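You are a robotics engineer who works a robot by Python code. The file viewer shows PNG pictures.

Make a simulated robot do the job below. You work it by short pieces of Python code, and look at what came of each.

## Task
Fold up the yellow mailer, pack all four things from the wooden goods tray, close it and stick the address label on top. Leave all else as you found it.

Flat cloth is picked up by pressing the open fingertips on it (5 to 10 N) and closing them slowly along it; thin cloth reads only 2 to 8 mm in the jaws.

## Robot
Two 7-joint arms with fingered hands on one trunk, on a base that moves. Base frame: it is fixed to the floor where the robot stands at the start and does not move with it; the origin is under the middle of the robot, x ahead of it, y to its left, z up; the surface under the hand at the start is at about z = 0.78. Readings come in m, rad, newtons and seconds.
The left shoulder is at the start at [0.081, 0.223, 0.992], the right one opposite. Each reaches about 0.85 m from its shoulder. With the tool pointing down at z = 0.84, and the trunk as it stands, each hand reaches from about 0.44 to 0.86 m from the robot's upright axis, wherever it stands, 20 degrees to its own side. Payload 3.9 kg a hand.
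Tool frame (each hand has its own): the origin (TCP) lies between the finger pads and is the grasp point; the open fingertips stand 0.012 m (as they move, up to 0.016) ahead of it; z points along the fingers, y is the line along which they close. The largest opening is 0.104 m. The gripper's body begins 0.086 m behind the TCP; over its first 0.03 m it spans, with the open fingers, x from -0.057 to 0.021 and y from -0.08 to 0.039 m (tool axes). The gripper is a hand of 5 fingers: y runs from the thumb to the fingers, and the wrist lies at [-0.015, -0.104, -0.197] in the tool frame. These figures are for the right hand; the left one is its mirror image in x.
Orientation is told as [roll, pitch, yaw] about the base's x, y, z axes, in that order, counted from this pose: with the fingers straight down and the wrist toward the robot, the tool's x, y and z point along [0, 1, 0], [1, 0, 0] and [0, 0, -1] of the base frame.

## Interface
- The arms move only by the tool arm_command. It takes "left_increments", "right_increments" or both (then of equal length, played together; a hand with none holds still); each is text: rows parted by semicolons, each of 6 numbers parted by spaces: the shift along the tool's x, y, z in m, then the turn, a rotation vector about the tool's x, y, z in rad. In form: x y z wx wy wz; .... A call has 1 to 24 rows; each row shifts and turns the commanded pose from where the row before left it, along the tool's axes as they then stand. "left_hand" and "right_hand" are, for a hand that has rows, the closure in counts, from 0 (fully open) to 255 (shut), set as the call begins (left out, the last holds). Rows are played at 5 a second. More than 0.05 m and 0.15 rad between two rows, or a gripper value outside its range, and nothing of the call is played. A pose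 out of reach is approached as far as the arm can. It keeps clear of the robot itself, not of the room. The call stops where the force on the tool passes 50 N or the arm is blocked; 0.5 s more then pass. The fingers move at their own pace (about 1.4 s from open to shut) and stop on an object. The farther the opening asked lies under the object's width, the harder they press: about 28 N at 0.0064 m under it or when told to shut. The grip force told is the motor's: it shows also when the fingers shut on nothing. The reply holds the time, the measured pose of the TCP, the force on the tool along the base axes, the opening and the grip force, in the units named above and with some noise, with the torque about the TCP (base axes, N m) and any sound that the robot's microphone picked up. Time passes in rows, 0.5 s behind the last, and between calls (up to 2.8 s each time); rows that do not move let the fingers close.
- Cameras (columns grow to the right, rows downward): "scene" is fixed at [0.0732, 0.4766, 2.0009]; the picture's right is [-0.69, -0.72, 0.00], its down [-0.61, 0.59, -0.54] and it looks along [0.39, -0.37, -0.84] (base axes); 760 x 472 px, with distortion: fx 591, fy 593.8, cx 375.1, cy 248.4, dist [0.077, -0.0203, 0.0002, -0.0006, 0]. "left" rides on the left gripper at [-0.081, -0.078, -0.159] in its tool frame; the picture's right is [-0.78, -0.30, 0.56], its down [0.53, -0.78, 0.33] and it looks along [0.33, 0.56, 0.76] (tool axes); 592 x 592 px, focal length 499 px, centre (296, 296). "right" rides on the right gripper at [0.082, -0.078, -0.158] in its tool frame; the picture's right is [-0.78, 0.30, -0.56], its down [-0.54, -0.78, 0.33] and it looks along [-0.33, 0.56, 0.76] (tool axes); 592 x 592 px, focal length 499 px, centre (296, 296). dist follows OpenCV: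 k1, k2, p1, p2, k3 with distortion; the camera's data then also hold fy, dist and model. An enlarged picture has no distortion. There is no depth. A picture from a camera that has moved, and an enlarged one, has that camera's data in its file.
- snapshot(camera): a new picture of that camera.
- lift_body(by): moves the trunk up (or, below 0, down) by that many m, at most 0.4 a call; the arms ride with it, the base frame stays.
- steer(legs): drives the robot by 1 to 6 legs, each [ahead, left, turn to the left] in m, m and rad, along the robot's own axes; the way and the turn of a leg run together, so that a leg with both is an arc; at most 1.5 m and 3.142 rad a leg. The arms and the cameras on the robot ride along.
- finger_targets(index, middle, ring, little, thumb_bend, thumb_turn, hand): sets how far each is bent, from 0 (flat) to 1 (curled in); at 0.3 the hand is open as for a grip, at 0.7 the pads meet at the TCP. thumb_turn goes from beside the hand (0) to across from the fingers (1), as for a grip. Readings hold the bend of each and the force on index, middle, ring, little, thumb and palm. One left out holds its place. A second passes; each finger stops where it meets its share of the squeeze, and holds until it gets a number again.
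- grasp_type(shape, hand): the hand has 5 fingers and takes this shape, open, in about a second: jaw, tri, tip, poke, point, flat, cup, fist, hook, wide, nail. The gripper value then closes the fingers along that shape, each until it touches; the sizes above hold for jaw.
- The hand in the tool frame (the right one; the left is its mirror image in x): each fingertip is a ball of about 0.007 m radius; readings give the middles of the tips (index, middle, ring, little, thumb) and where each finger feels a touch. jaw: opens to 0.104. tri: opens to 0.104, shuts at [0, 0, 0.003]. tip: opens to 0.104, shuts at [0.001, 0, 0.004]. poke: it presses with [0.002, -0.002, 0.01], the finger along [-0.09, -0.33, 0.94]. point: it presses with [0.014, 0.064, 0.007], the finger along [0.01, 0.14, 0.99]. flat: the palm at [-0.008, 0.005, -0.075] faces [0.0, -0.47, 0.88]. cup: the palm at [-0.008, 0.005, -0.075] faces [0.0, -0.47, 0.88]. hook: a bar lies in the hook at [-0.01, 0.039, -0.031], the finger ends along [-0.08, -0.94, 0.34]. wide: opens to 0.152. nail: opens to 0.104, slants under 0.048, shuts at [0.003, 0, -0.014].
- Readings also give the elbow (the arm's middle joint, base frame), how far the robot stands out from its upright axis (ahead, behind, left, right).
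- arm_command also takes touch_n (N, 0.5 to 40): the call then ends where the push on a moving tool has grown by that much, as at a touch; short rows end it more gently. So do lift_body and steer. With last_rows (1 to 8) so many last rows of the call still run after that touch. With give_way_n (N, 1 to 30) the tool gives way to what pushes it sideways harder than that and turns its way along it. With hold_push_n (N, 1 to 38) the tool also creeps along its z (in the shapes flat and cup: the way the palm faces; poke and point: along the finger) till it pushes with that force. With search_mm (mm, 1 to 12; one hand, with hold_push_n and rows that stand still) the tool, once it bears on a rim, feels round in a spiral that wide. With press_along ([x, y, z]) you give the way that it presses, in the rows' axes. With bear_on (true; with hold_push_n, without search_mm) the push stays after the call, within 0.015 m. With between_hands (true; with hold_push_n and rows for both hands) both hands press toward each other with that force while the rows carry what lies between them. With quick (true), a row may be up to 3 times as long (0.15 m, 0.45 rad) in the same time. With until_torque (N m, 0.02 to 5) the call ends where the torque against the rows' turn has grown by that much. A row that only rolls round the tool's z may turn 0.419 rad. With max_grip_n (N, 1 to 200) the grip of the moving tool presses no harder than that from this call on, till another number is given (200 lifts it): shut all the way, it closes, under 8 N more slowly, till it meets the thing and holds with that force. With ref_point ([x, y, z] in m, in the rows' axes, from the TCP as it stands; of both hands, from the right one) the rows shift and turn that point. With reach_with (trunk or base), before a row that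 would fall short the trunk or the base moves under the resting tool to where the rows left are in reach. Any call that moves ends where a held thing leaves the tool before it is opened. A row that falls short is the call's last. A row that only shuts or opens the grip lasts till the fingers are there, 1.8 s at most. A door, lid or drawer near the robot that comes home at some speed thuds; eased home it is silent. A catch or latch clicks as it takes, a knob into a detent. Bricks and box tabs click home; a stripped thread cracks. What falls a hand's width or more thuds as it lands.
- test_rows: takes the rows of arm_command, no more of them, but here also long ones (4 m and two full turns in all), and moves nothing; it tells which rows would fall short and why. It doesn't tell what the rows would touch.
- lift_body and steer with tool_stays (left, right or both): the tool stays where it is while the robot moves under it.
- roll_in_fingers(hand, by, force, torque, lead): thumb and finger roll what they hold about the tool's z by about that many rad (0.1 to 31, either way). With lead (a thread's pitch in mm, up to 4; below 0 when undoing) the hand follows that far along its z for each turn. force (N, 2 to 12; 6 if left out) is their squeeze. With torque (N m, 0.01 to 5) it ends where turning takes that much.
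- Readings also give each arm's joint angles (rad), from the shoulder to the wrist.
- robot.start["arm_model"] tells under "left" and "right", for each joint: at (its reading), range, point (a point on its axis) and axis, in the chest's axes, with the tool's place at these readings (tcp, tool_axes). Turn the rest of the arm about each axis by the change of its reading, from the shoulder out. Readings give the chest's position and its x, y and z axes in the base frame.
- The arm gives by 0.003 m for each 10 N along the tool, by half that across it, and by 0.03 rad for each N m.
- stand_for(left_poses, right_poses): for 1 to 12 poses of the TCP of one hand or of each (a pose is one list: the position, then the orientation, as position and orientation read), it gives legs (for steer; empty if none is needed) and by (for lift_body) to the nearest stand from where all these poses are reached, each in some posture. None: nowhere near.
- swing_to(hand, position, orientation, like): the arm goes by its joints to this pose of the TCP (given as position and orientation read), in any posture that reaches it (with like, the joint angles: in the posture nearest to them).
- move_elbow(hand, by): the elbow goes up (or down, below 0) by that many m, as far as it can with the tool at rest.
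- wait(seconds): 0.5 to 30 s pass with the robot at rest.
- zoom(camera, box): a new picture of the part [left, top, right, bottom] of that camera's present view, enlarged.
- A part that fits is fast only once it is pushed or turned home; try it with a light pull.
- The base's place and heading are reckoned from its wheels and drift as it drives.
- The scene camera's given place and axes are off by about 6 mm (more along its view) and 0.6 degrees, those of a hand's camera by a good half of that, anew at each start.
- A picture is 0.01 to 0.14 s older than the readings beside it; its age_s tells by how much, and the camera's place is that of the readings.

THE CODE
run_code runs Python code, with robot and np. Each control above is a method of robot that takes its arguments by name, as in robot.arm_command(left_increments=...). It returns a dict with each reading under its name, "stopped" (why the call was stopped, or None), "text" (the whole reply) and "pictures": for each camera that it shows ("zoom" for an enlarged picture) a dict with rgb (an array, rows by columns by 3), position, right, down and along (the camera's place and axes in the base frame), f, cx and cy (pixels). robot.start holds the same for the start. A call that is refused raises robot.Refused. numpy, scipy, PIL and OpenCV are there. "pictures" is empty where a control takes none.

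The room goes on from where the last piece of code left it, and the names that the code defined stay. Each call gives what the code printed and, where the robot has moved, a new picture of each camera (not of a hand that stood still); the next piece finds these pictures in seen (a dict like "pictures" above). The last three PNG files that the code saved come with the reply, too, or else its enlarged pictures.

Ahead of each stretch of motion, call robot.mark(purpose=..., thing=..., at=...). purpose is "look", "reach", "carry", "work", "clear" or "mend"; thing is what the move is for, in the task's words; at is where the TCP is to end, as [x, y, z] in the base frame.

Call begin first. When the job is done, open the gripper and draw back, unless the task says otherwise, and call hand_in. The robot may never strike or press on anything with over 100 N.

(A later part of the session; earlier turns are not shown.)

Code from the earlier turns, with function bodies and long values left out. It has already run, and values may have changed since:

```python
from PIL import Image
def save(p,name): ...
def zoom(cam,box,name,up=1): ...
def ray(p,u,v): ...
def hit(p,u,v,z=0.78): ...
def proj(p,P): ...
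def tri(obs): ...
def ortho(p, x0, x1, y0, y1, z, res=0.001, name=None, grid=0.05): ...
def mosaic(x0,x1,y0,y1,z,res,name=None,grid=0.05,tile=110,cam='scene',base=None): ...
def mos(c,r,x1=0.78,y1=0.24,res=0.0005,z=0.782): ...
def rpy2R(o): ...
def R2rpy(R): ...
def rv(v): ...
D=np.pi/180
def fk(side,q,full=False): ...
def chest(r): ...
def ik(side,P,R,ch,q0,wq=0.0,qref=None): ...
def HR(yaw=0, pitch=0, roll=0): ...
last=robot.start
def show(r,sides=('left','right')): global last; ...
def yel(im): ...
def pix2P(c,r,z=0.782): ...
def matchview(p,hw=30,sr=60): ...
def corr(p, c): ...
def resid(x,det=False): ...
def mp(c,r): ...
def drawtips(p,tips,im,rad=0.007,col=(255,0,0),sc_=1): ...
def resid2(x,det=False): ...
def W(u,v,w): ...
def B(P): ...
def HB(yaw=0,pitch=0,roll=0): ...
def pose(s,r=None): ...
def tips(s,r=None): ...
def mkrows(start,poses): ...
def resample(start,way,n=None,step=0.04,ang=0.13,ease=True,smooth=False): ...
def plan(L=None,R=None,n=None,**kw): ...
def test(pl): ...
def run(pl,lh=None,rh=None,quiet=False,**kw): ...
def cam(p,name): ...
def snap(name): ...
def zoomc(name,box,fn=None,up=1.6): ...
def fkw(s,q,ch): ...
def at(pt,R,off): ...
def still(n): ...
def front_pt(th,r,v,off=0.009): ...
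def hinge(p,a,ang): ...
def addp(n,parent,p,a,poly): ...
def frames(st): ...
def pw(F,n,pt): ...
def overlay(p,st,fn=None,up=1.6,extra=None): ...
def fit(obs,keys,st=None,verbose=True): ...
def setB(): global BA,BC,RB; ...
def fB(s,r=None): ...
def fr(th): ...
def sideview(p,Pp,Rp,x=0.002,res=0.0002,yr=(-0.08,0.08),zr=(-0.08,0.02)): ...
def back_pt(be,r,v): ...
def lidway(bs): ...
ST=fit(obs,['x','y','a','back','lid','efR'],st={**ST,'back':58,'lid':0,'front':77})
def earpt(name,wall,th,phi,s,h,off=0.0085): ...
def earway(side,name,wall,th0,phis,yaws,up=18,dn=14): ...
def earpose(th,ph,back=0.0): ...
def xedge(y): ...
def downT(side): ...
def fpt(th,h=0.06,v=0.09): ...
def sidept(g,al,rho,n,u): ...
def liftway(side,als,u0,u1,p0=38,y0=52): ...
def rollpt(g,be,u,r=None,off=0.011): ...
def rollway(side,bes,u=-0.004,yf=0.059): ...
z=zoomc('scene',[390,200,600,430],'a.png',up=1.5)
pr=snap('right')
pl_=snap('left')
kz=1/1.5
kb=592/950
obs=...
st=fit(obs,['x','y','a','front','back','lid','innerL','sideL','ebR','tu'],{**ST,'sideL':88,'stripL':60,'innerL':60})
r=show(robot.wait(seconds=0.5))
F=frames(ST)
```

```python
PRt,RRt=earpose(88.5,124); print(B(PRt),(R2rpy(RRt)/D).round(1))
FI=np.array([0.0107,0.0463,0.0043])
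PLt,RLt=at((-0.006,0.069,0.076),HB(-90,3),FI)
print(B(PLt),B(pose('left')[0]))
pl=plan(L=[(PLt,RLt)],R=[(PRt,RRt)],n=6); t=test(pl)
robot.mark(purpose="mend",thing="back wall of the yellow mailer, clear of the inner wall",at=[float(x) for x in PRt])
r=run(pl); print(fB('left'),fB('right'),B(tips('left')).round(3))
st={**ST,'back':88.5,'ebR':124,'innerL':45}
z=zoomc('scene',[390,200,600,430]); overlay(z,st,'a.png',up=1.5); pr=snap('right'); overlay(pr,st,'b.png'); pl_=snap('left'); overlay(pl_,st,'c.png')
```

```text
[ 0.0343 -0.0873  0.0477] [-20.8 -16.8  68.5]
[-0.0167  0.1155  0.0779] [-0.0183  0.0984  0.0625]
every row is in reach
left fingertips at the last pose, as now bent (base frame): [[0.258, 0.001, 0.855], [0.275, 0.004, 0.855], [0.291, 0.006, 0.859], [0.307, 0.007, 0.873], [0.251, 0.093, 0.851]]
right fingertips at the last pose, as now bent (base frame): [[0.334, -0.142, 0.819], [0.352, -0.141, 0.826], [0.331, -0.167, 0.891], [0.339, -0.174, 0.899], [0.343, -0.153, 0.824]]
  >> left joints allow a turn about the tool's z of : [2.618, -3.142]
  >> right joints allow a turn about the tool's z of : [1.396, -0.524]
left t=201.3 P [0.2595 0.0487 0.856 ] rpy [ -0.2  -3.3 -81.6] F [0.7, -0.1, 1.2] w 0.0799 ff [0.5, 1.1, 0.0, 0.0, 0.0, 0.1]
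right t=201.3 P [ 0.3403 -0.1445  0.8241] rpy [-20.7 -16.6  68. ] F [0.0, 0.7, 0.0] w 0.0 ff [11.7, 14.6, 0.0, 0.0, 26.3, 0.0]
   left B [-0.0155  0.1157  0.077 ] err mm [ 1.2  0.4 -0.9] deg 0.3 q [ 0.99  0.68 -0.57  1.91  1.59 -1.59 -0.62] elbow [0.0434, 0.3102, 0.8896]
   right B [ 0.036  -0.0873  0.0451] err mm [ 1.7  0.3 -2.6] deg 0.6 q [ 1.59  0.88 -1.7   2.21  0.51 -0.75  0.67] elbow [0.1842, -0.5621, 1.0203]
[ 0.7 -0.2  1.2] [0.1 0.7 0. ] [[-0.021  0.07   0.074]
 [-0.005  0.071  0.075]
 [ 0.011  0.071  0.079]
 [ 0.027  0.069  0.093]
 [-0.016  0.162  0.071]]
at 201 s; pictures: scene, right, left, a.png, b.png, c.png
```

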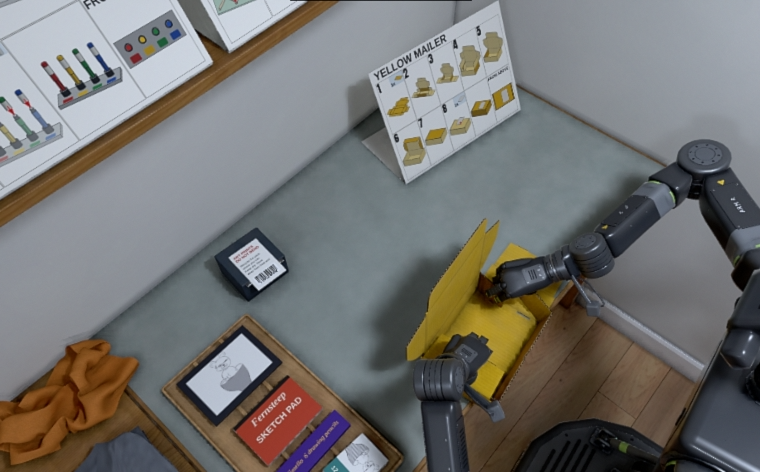

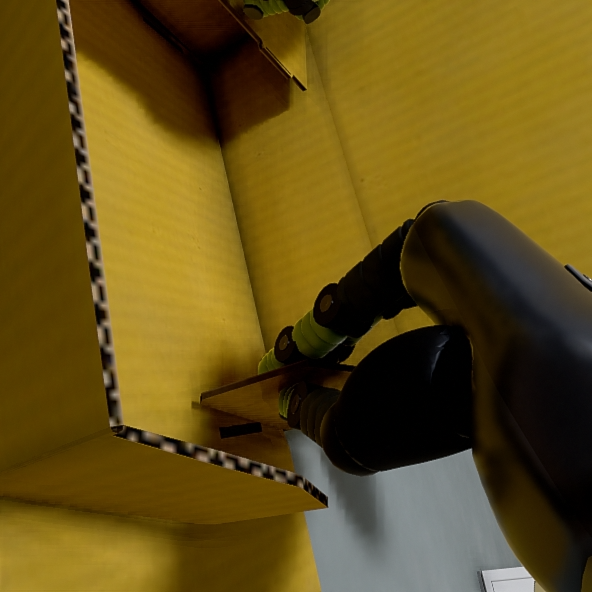

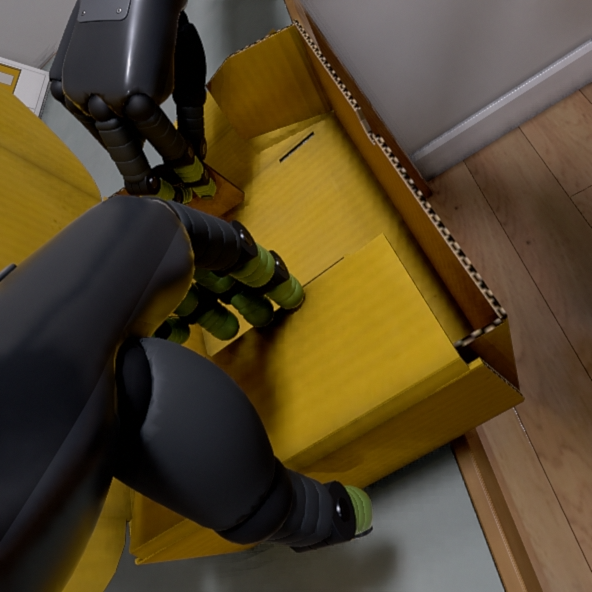

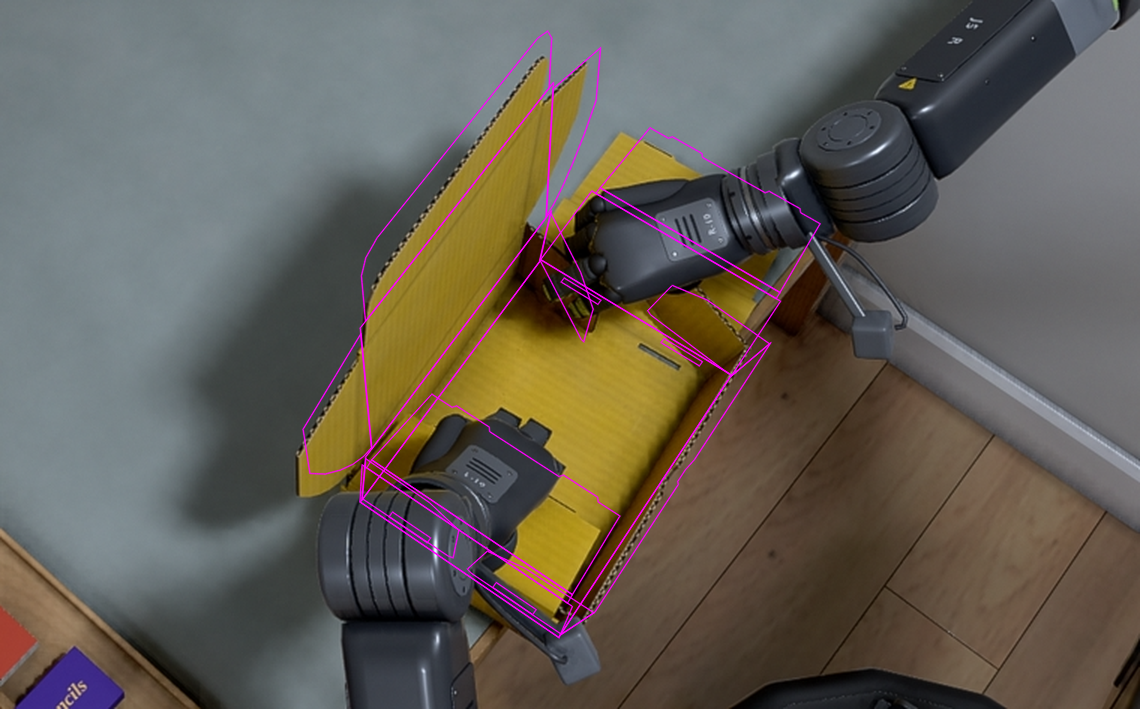

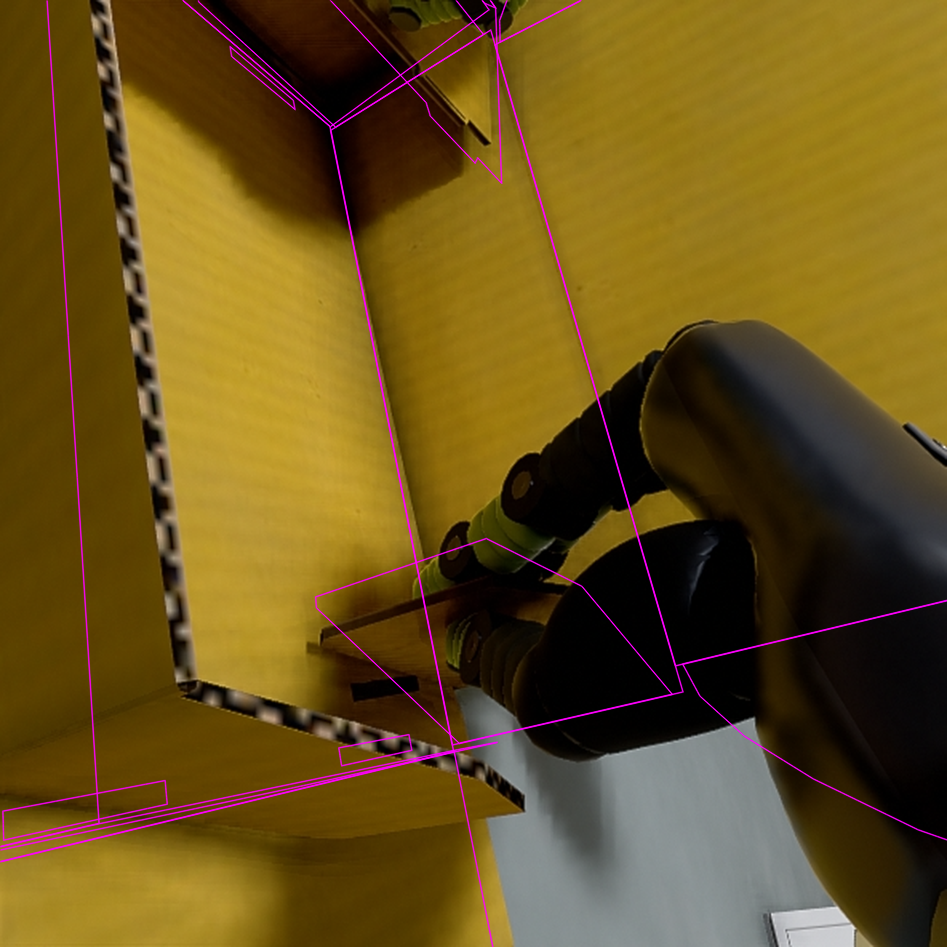

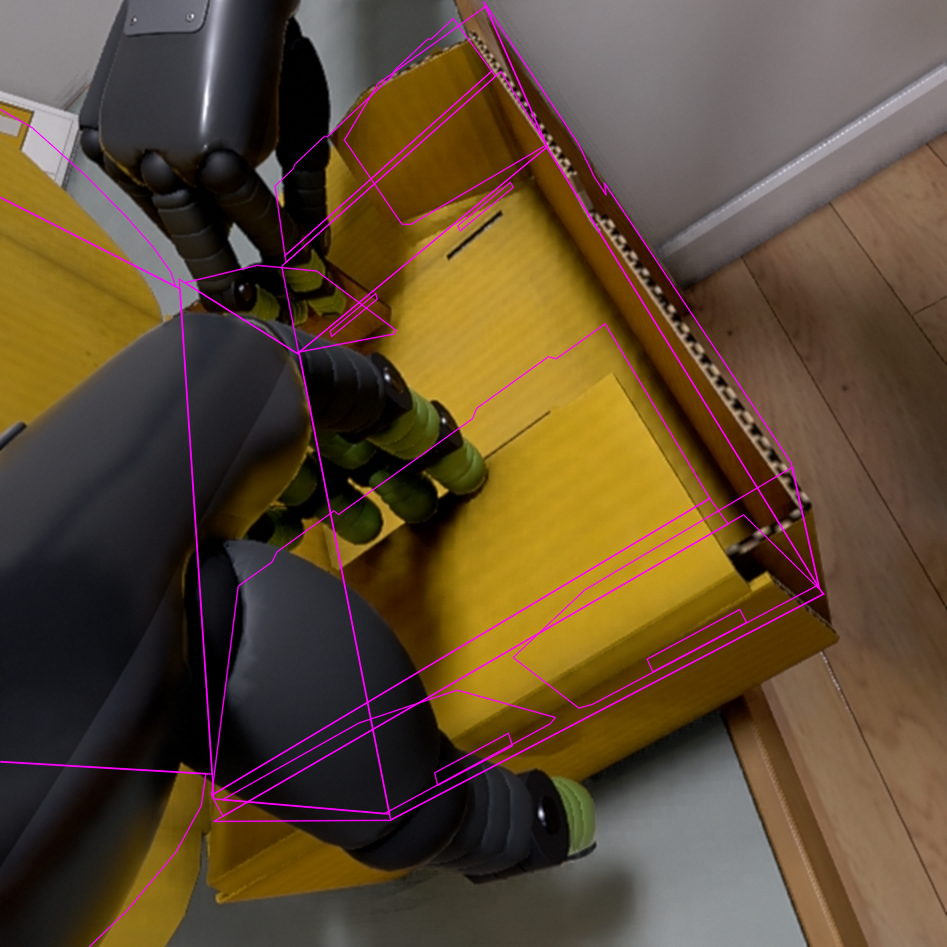

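```python
kz=1/1.5; k=1/1.6
obs=[(z,'floor',(-0.0265,-0.115),(640*kz,346*kz)),(z,'floor',(-0.058,-0.115),(680*kz,367*kz)),(z,'innerR',(0.0733,-0.2723),(621*kz,133*kz)),
(z,'front',(-0.152,-0.118),(746*kz,343*kz)),(z,'innerL',(-0.0733,0.2723),(599*kz,532*kz)),(z,'innerL',(0.0733,0.2723),(408*kz,415*kz)),
(z,'back',(0.153,-0.118),(529*kz,225*kz)),(z,'dustR',(0.2784,-0.174),(586*kz,67*kz)),(z,'dustL',(0.2208,0.174),(300*kz,496*kz)),
(pr,'innerL',(0.0733,0.2723),(488*k,141*k)),(pr,'front',(-0.152,-0.118),(186*k,685*k)),(pr,'floor',(0.058,-0.1127),(416*k,675*k)),(pr,'floor',(0.0265,-0.1127),(351*k,684*k)),
(pl_,'innerL',(-0.0733,0.2723),(613*k,373*k)),(pl_,'floor',(-0.08,0.12),(836*k,637*k)),(pl_,'sideL',(-0.0803,0.195),(767*k,575*k)),(pl_,'sideL',(0.0803,0.195),(218*k,900*k)),(pl_,'floor',(-0.058,-0.115),(501*k,214*k)),(pl_,'front',(-0.152,0.118),(808*k,508*k)),(pr,'ebR',(0.085,-0.1926),(322*k,640*k))]
st=fit(obs,['x','y','a','front','back','lid','innerL','sideL','ebR'],{**ST,'sideL':80,'stripL':60,'innerL':50})
ST.update(st); setB()
F=frames(ST); print('inner tip',B(pw(F,'innerL',(0,0.2723))),'root',B(pw(F,'innerL',(0.0765,0.2013))),'back top',B(pw(F,'back',(0.153,0.118))))
M=np.linalg.inv(F['innerL']); print('tips in inner frame',(tips('left')@M[:3,:3].T+M[:3,3]).round(4)); print(B(tips('left')).round(3)); print('R',B(pose('right')[0]))
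overlay(z,st,'a.png',up=1.5); overlay(pr,st,'b.png'); overlay(pl_,st,'c.png')
```

```text
{'x': 0.2959, 'y': -0.0482, 'a': 10.4072, 'front': 80.0379, 'back': 89.5732, 'lid': -2.2488, 'innerL': 49.1524, 'sideL': 84.014, 'ebR': 102.4674} res mm [ 0.4 -0.  -0.3  0.8  0.1 -0.6  1.2  1.7  1.1 -0.6  0.7 -0.8 -1.1 -3.1 -0.  -2.7  1.2  2.2 -0.1  0.9  0.7 -0.8  0.3 -0.3  0.5 -0.3  0.7  0.8  0.5 -0.6  0.5
  0.9 -0.9  1.   0.2 -0.1 -0.8  1.  -1.8  0.1]
inner tip [-0.      0.0536  0.0636] root [0.0765 0.1227 0.0798] back top [0.0805 0.118  0.0745]
tips in inner frame [[-0.0253  0.2671 -0.0081]
 [-0.0089  0.267  -0.0091]
 [ 0.0071  0.2664 -0.0133]
 [ 0.0225  0.2658 -0.0272]
 [-0.0168  0.1787  0.0156]]
[[-0.025  0.056  0.074]
 [-0.009  0.056  0.075]
 [ 0.007  0.056  0.079]
 [ 0.022  0.053  0.093]
 [-0.017  0.148  0.071]]
R [ 0.0263 -0.1027  0.0451]
at 201 s; pictures: a.png, b.png, c.png
```

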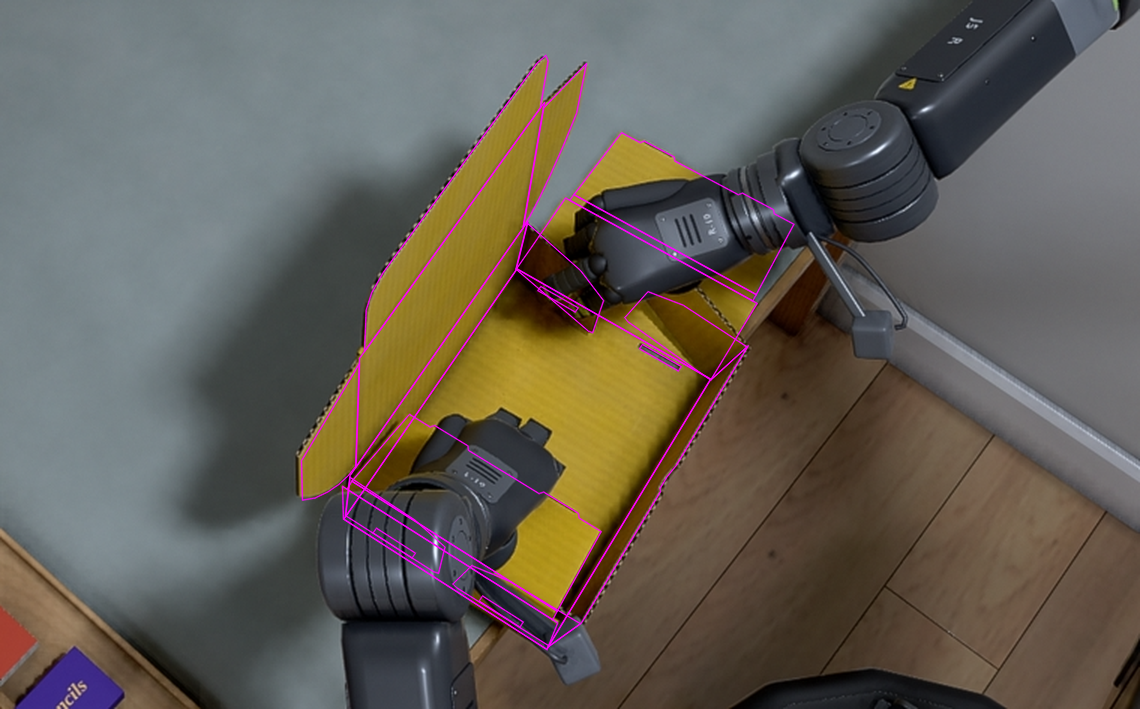

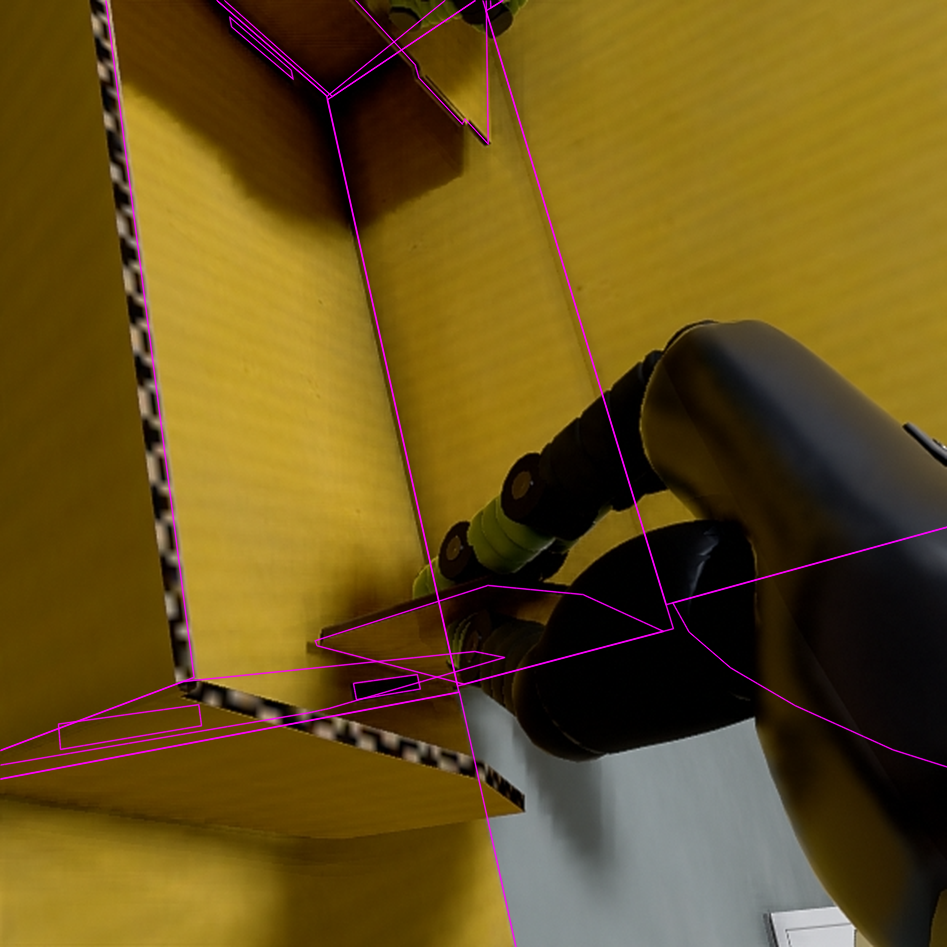

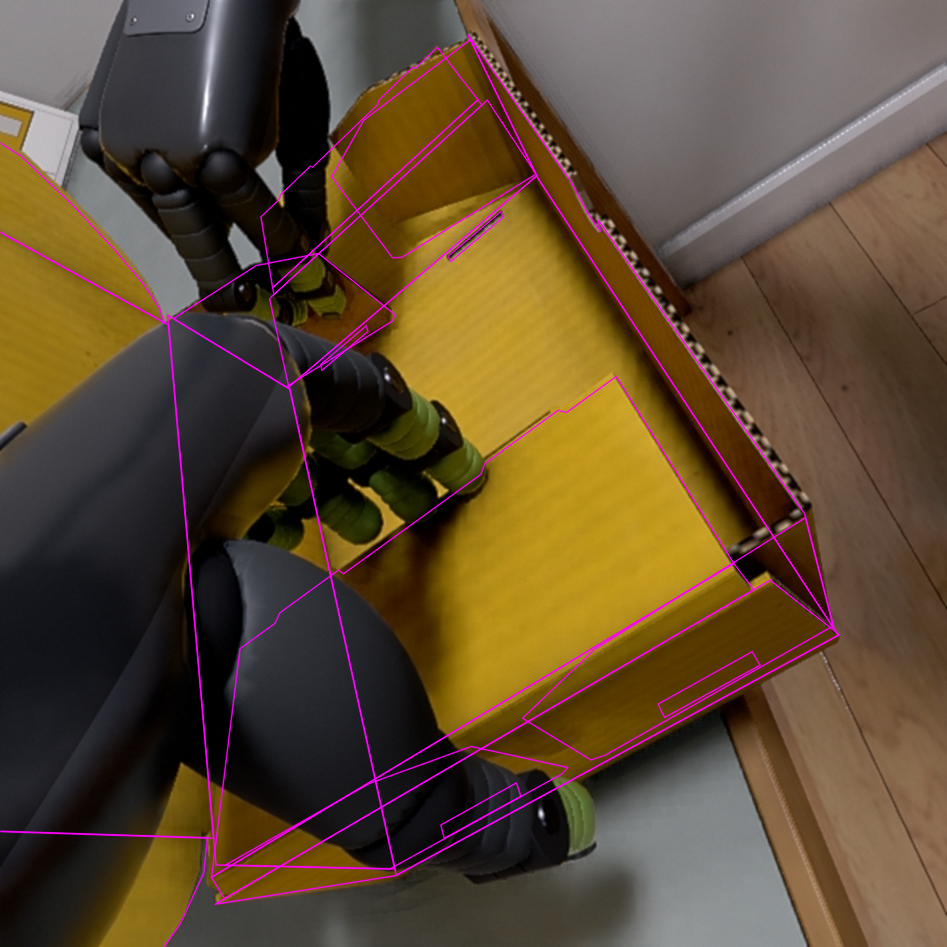

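```python
way=[(W(-0.015,0.1015,0.0715),HB(-90,6)),(W(-0.015,0.1015,0.064),HB(-90,4)),(W(-0.015,0.103,0.052),HB(-90,0))]
pl=plan(L=way,n=7)
robot.mark(purpose="work",thing="left inner wall of the yellow mailer",at=[float(x) for x in way[-1][0]])
r=run(pl,lh=150,touch_n=10); print(fB('left'),fB('right'),B(tips('left')).round(3))
st={**ST,'sideL':88,'stripL':70,'innerL':68}
z=zoomc('scene',[390,200,600,430]); overlay(z,st,'a.png',up=1.5); pr=snap('right'); overlay(pr,st,'b.png'); pl_=snap('left'); overlay(pl_,st,'c.png')
```

```text
STOPPED: stopped in row 7 (left hand): the force on the tool changed by as much as was asked; the commanded pose now lies on the row's line, as far along as the tool got
  >> left joints allow a turn about the tool's z of : [2.793, -3.142]
  >> stopped in row 7 (left hand) : the force on the tool changed by as much as was asked; the commanded pose now lies on the row's line, as far along as the tool got
left t=203.5 P [0.2631 0.0494 0.8372] rpy [  0.1  -0.9 -79.6] F [-0.3, 0.8, 3.1] w 0.0413 ff [3.5, 2.0, 0.7, 0.1, 8.2, 0.1]
   left B [-0.0146  0.1019  0.0582] err mm [ 0.6 -1.   6.2] deg 0.9 q [ 0.97  0.68 -0.6   1.92  1.52 -1.58 -0.6 ] elbow [0.0371, 0.3059, 0.8859]
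[-0.2  0.8  3.1] [0.1 0.4 0.1] [[-0.02   0.075  0.054]
 [-0.003  0.071  0.054]
 [ 0.012  0.077  0.058]
 [ 0.029  0.075  0.071]
 [-0.015  0.127  0.056]]
at 204 s; pictures: scene, left, a.png, b.png, c.png
```

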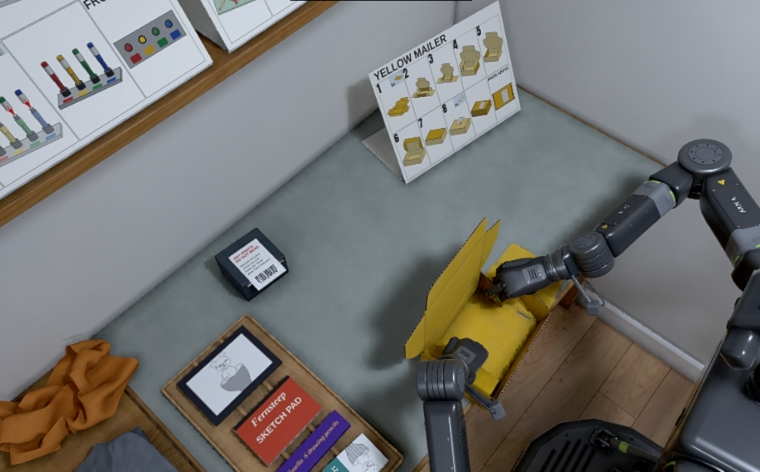

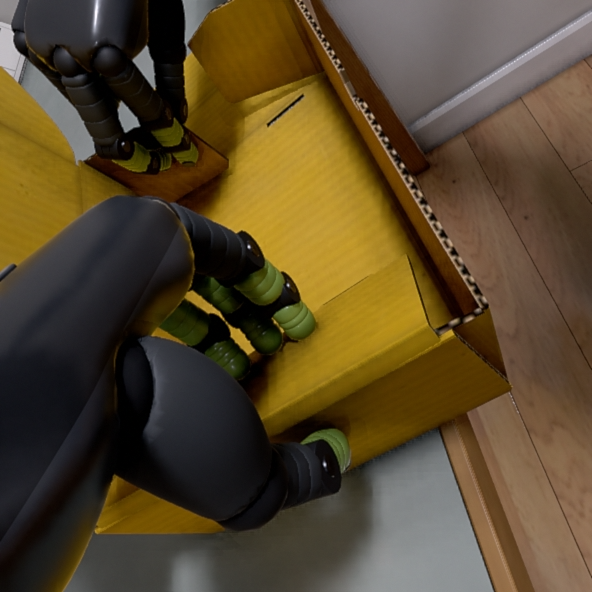

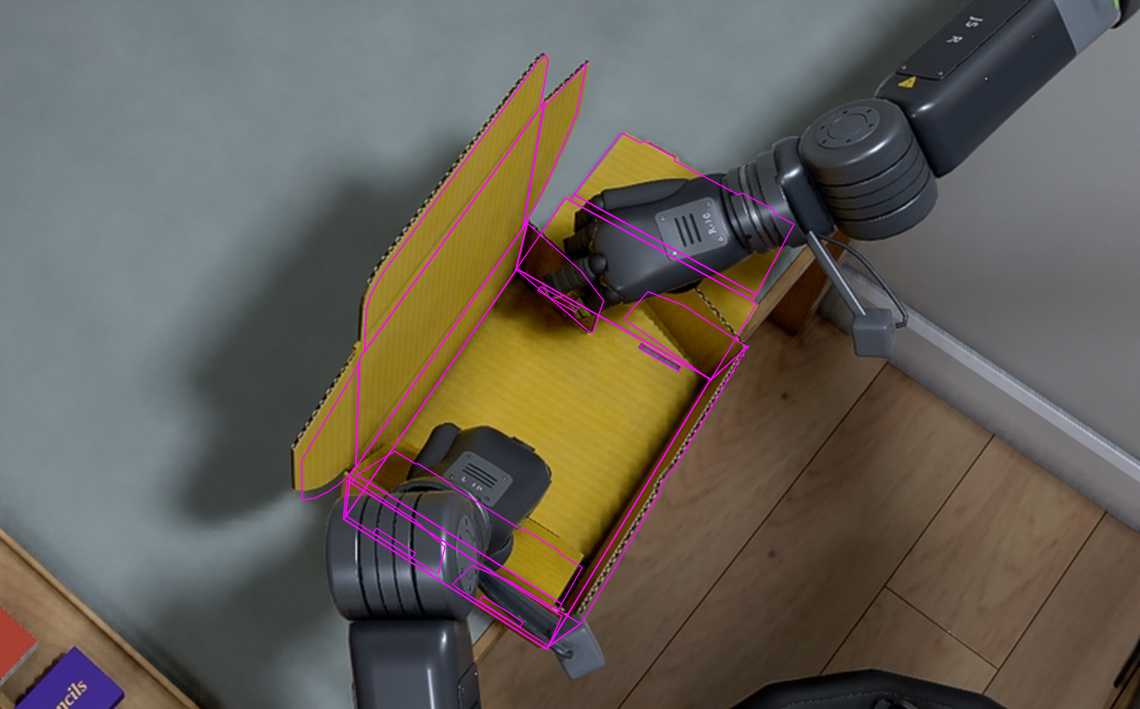

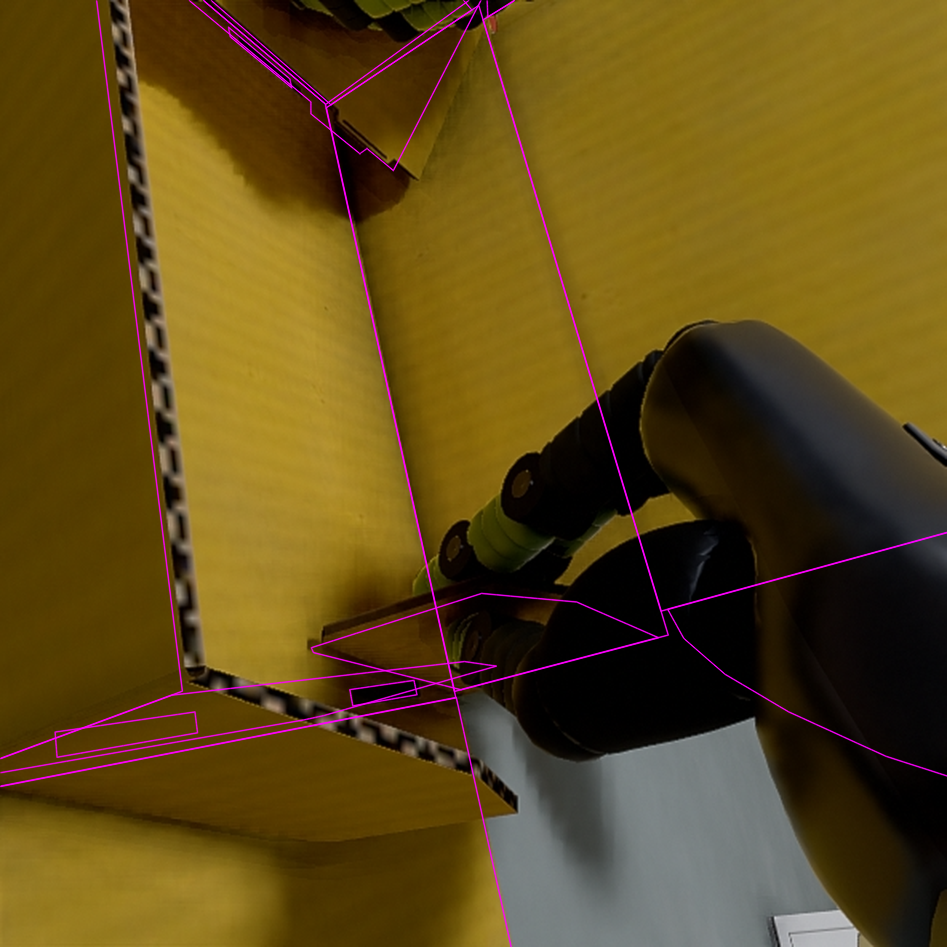

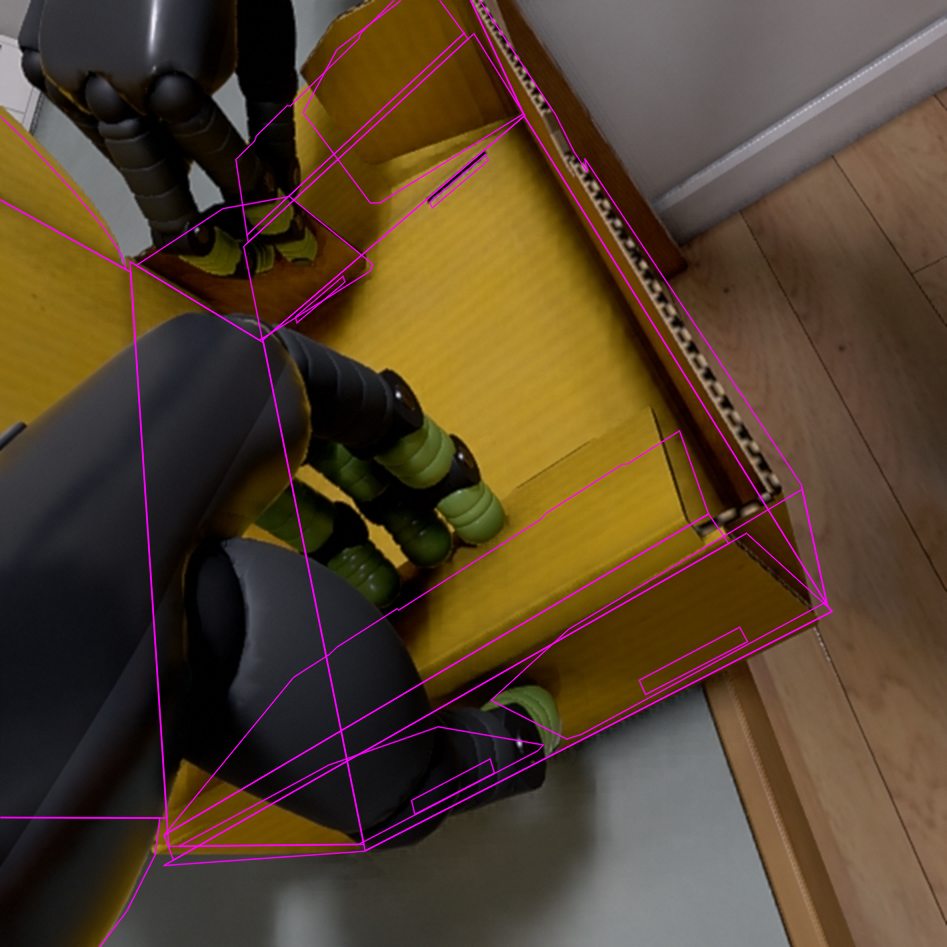

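```python
way=[(W(-0.0145,0.1035,0.051),HB(-90,-2)),(W(-0.014,0.107,0.044),HB(-90,-3)),(W(-0.014,0.1095,0.040),HB(-90,-3))]
pl=plan(L=way,n=4)
r=run(pl,lh=200,touch_n=22); print(fB('left'),fB('right'),B(tips('left')).round(3))
st={**ST,'sideL':90,'stripL':80,'innerL':80,'front':84}
z=zoomc('scene',[390,200,600,430]); overlay(z,st,'a.png',up=1.5); pr=snap('right'); overlay(pr,st,'b.png'); pl_=snap('left'); overlay(pl_,st,'c.png')
```

```text
STOPPED: stopped in row 4 (left hand): the force on the tool changed by as much as was asked; the commanded pose now lies on the row's line, as far along as the tool got
  >> left joints allow a turn about the tool's z of : [2.793, -3.142]
  >> stopped in row 4 (left hand) : the force on the tool changed by as much as was asked; the commanded pose now lies on the row's line, as far along as the tool got
left t=205.0 P [0.264  0.0485 0.8363] rpy [  0.7   1.1 -79.9] F [-0.4, -0.7, 4.6] w 0.0385 ff [2.4, 2.7, 0.3, 0.1, 3.8, 0.0]
   left B [-0.0139  0.1009  0.0573] err mm [ 1.6 -8.4 17.3] deg 2.0 q [ 0.99  0.68 -0.62  1.92  1.5  -1.6  -0.6 ] elbow [0.0431, 0.307, 0.8893]
[-0.5 -0.6  4.6] [-0.1  0.7  0.3] [[-0.02   0.075  0.052]
 [-0.003  0.073  0.054]
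 [ 0.013  0.078  0.057]
 [ 0.029  0.076  0.07 ]
 [-0.015  0.126  0.056]]
at 205 s; pictures: scene, a.png, b.png, c.png
```

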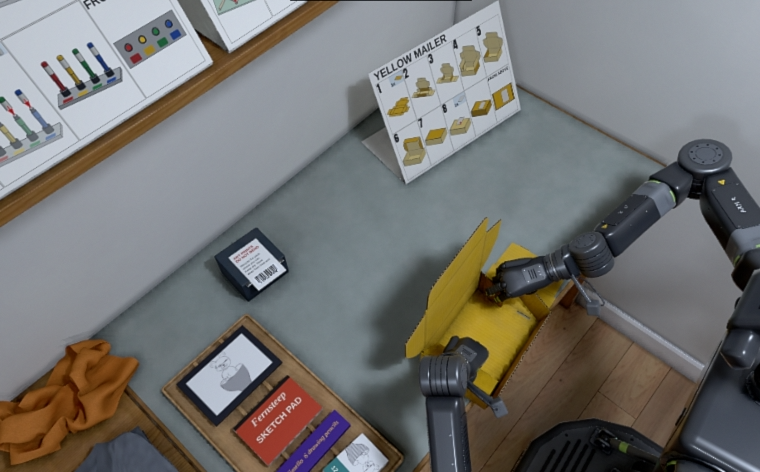

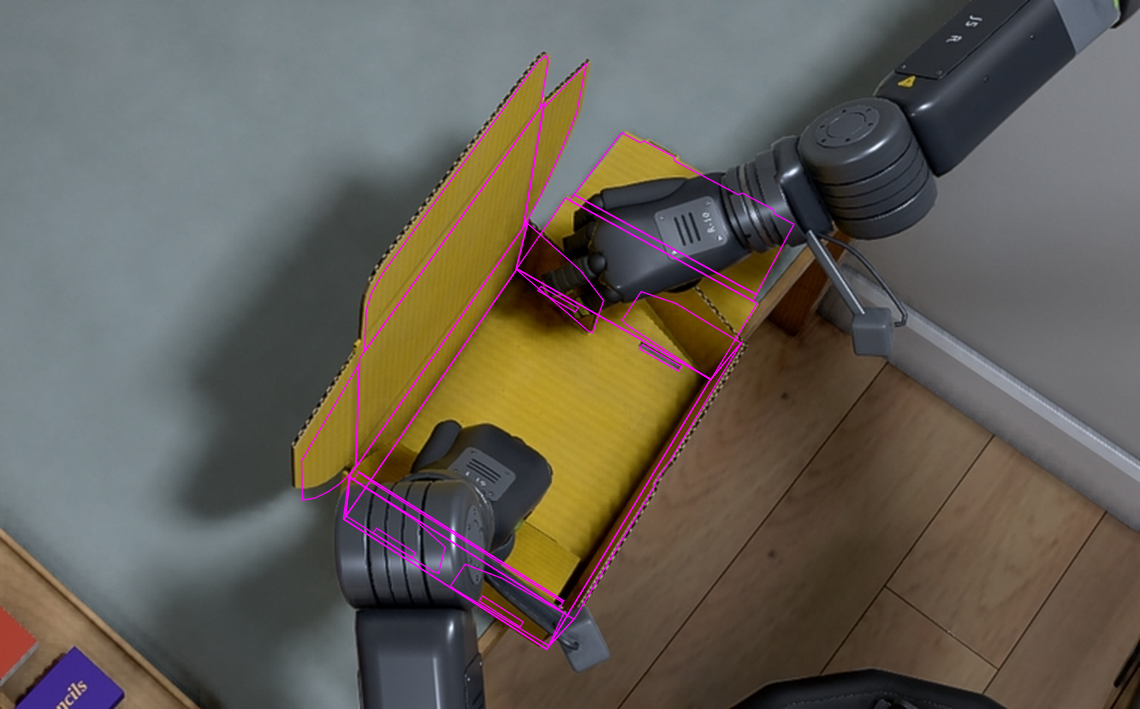

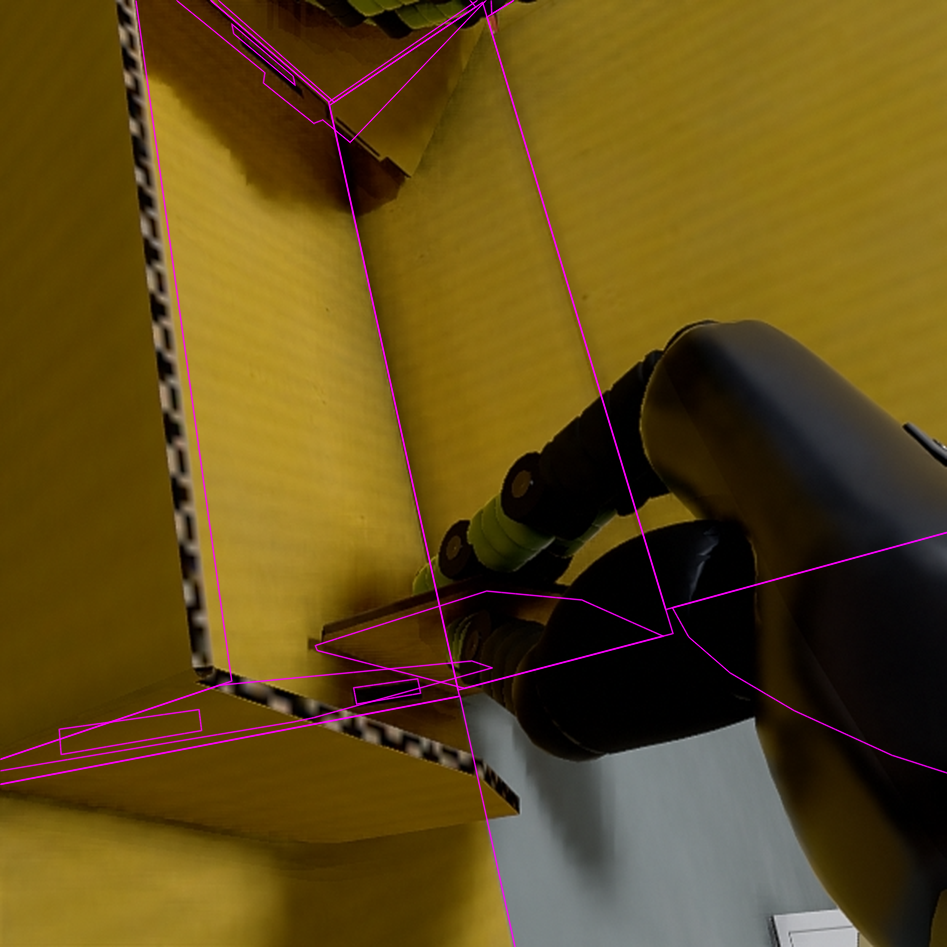

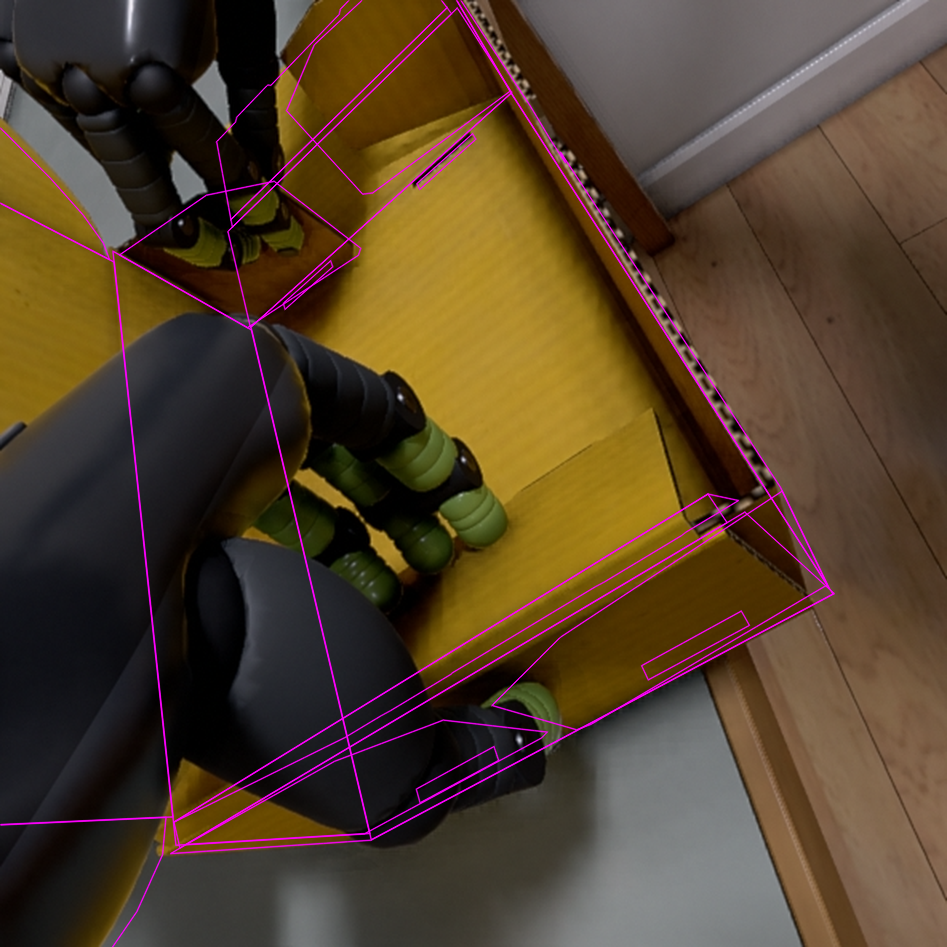

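```python
def bright(p,fn,g=0.55,up=1.5):
    a=np.asarray(p['rgb']).astype(float)/255; a=(a**g*255).clip(0,255).astype(np.uint8); im=Image.fromarray(a); im.resize((int(im.width*up),int(im.height*up)),Image.LANCZOS).save(fn)
z2=zoomc('right',[100,0,330,150]); bright(z2,'a.png',0.5)
z3=zoomc('left',[380,230,540,390]); bright(z3,'b.png',0.7)
z4=zoomc('left',[60,450,200,560]); bright(z4,'c.png',0.7)
print(last['left_wrist_torque'],last['left_touch'],last['left_gripper_force'])
```

```text
[-0.15, -0.02, 0.03] [[-0.006, 0.0228, 0.0075], [0.0111, 0.0257, 0.011], [0.0302, 0.021, 0.007], None, [-0.0015, -0.0192, 0.0021]] 4.9
at 205 s; pictures: a.png, b.png, c.png
```

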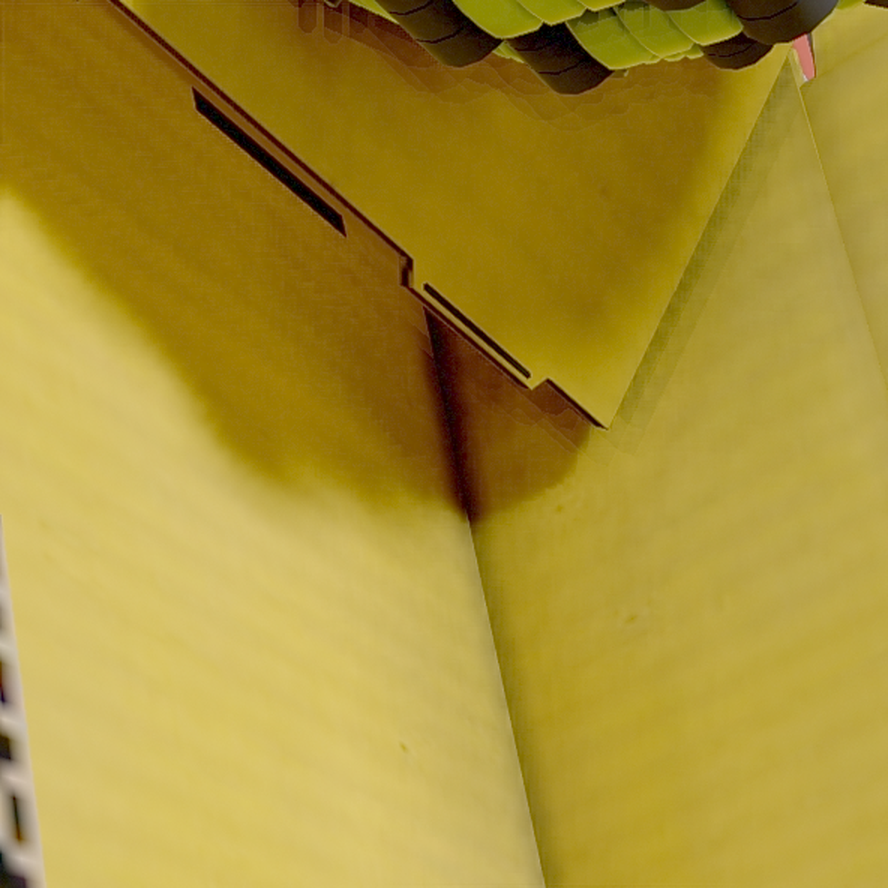

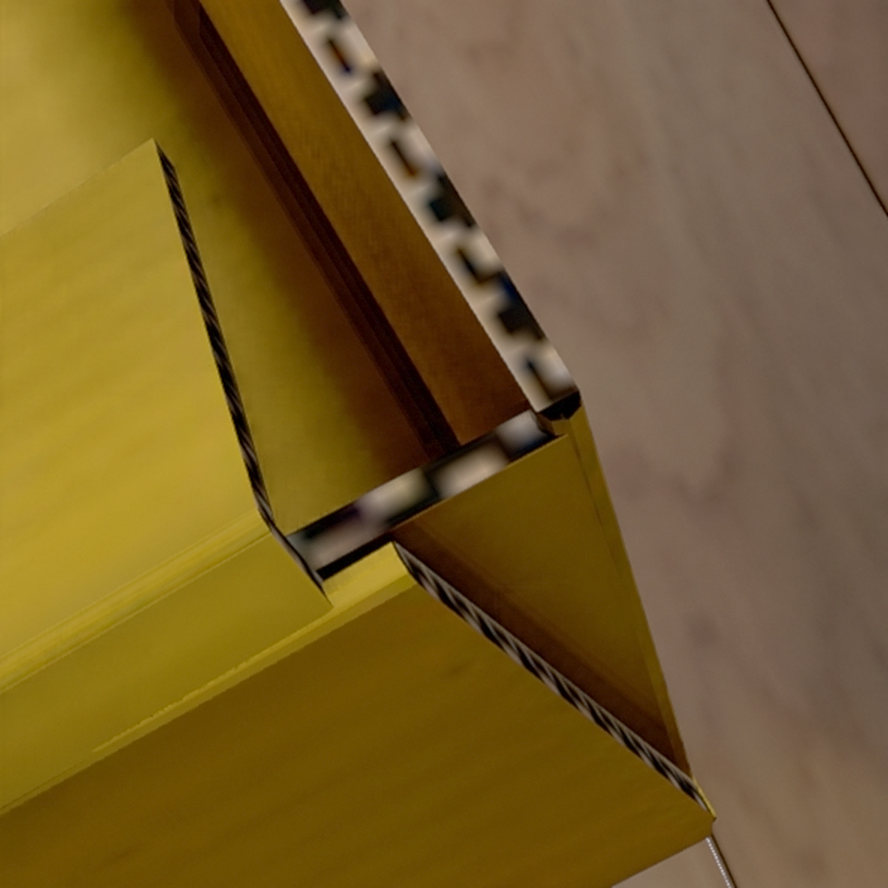

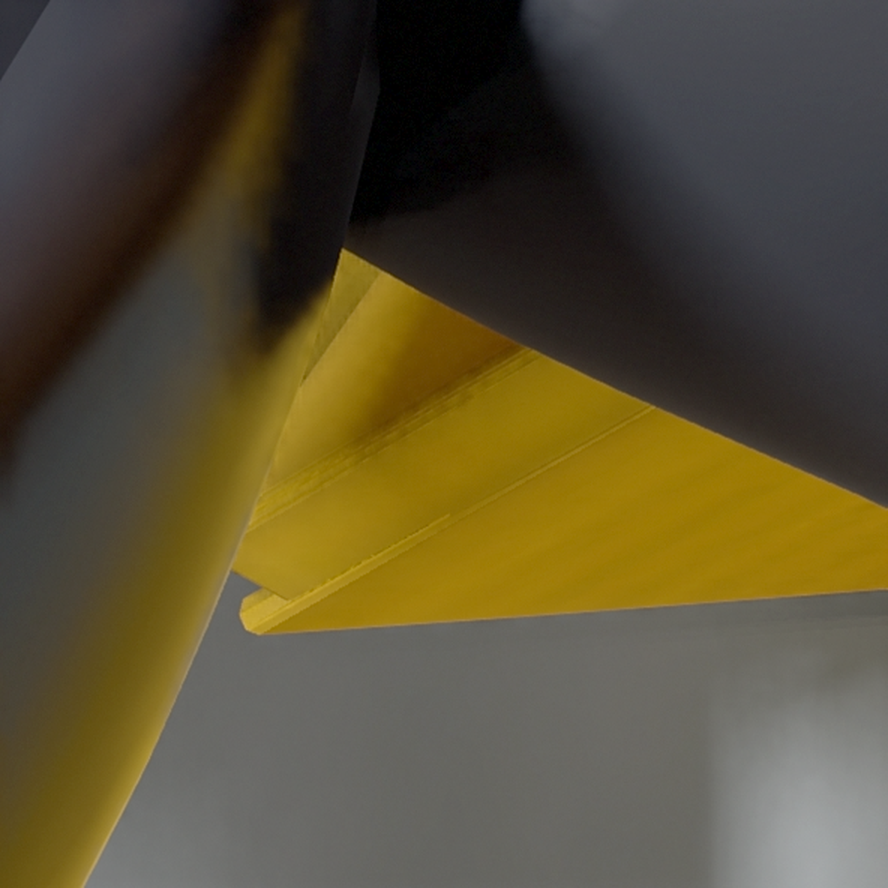

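```python
kz=1/1.5; k=1/1.6
obs=[(z3,'innerL',(-0.0733,0.2723,0.0),(156*kz,141*kz)),(z3,'innerL',(-0.0765,0.2013,0.0),(262*kz,515*kz)),(z3,'stripL',(-0.0767,0.195,0.0),(330*kz,603*kz)),(z3,'sideL',(-0.0803,0.195,0.0),(410*kz,575*kz)),(z3,'floor',(-0.08,0.1205,0.0),(714*kz,825*kz)),
(z3,'front',(-0.152,0.118,0.0),(580*kz,398*kz)),(z4,'sideL',(0.0803,0.195,0.0),(255*kz,630*kz)),(z2,'innerL',(0.0733,0.2723,0.0),(607*kz,426*kz)),(z2,'floor',(0.058,0.1127),(345*kz,236*kz)),(z2,'floor',(0.0265,0.1127),(196*kz,111*kz)),
(pl_,'floor',(-0.058,-0.115),(470*k,136*k)),(pl_,'floor',(-0.0265,-0.115),(415*k,184*k)),(pr,'front',(-0.152,-0.118),(205*k,672*k)),(z,'innerR',(0.0733,-0.2723),(624*kz,131*kz)),(z,'dustL',(0.2208,0.174),(294*kz,485*kz)),(z,'dustR',(0.2784,-0.174),(586*kz,61*kz))]
st=fit(obs,['x','y','a','front','innerL','stripL','sideL','lid'],{**ST,'sideL':90,'stripL':65,'innerL':65,'front':83})
F=frames(st); M=np.linalg.inv(F['front'])
for px in [(548,424),(480,462),(400,500),(305,548)]:
    o,d=ray(z3,px[0]*kz,px[1]*kz); o2=M[:3,:3]@o+M[:3,3]; d2=M[:3,:3]@d
    for hh in (0.068,0.070,0.072):
        t=(-0.08-hh-o2[0])/d2[0]; print((o2+t*d2).round(4),end=' ')
    print()
overlay(z3,{**st,'efL':90},'b.png',up=1.5); overlay(z2,st,'a.png',up=1.5)
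```

```text
{'x': 0.299, 'y': -0.0495, 'a': 9.356, 'front': 81.3903, 'innerL': 99.1357, 'stripL': 36.6157, 'sideL': 89.3426, 'lid': -3.4011} res mm [ 0.5  0.9 -0.8 -1.4  0.4  0.2 -0.2  0.3  0.6 -0.2  0.8  1.  -0.8  0.5  1.3  0.1  0.5 -0.1  1.1  0.3  0.8  0.   0.3  0.5  0.4  1.3  1.2 -0.1  0.7  2.5 -0.3
 -1.8]
[-0.148   0.1155  0.0019] [-0.15    0.1164  0.0021] [-0.152   0.1172  0.0022] 
[-0.148   0.1157  0.006 ] [-0.15    0.1166  0.006 ] [-0.152   0.1174  0.0061] 
[-0.148   0.1156  0.0106] [-0.15    0.1165  0.0106] [-0.152   0.1173  0.0107] 
[-0.148   0.1156  0.0163] [-0.15    0.1165  0.0162] [-0.152   0.1173  0.0162]
at 205 s; pictures: b.png, a.png
```

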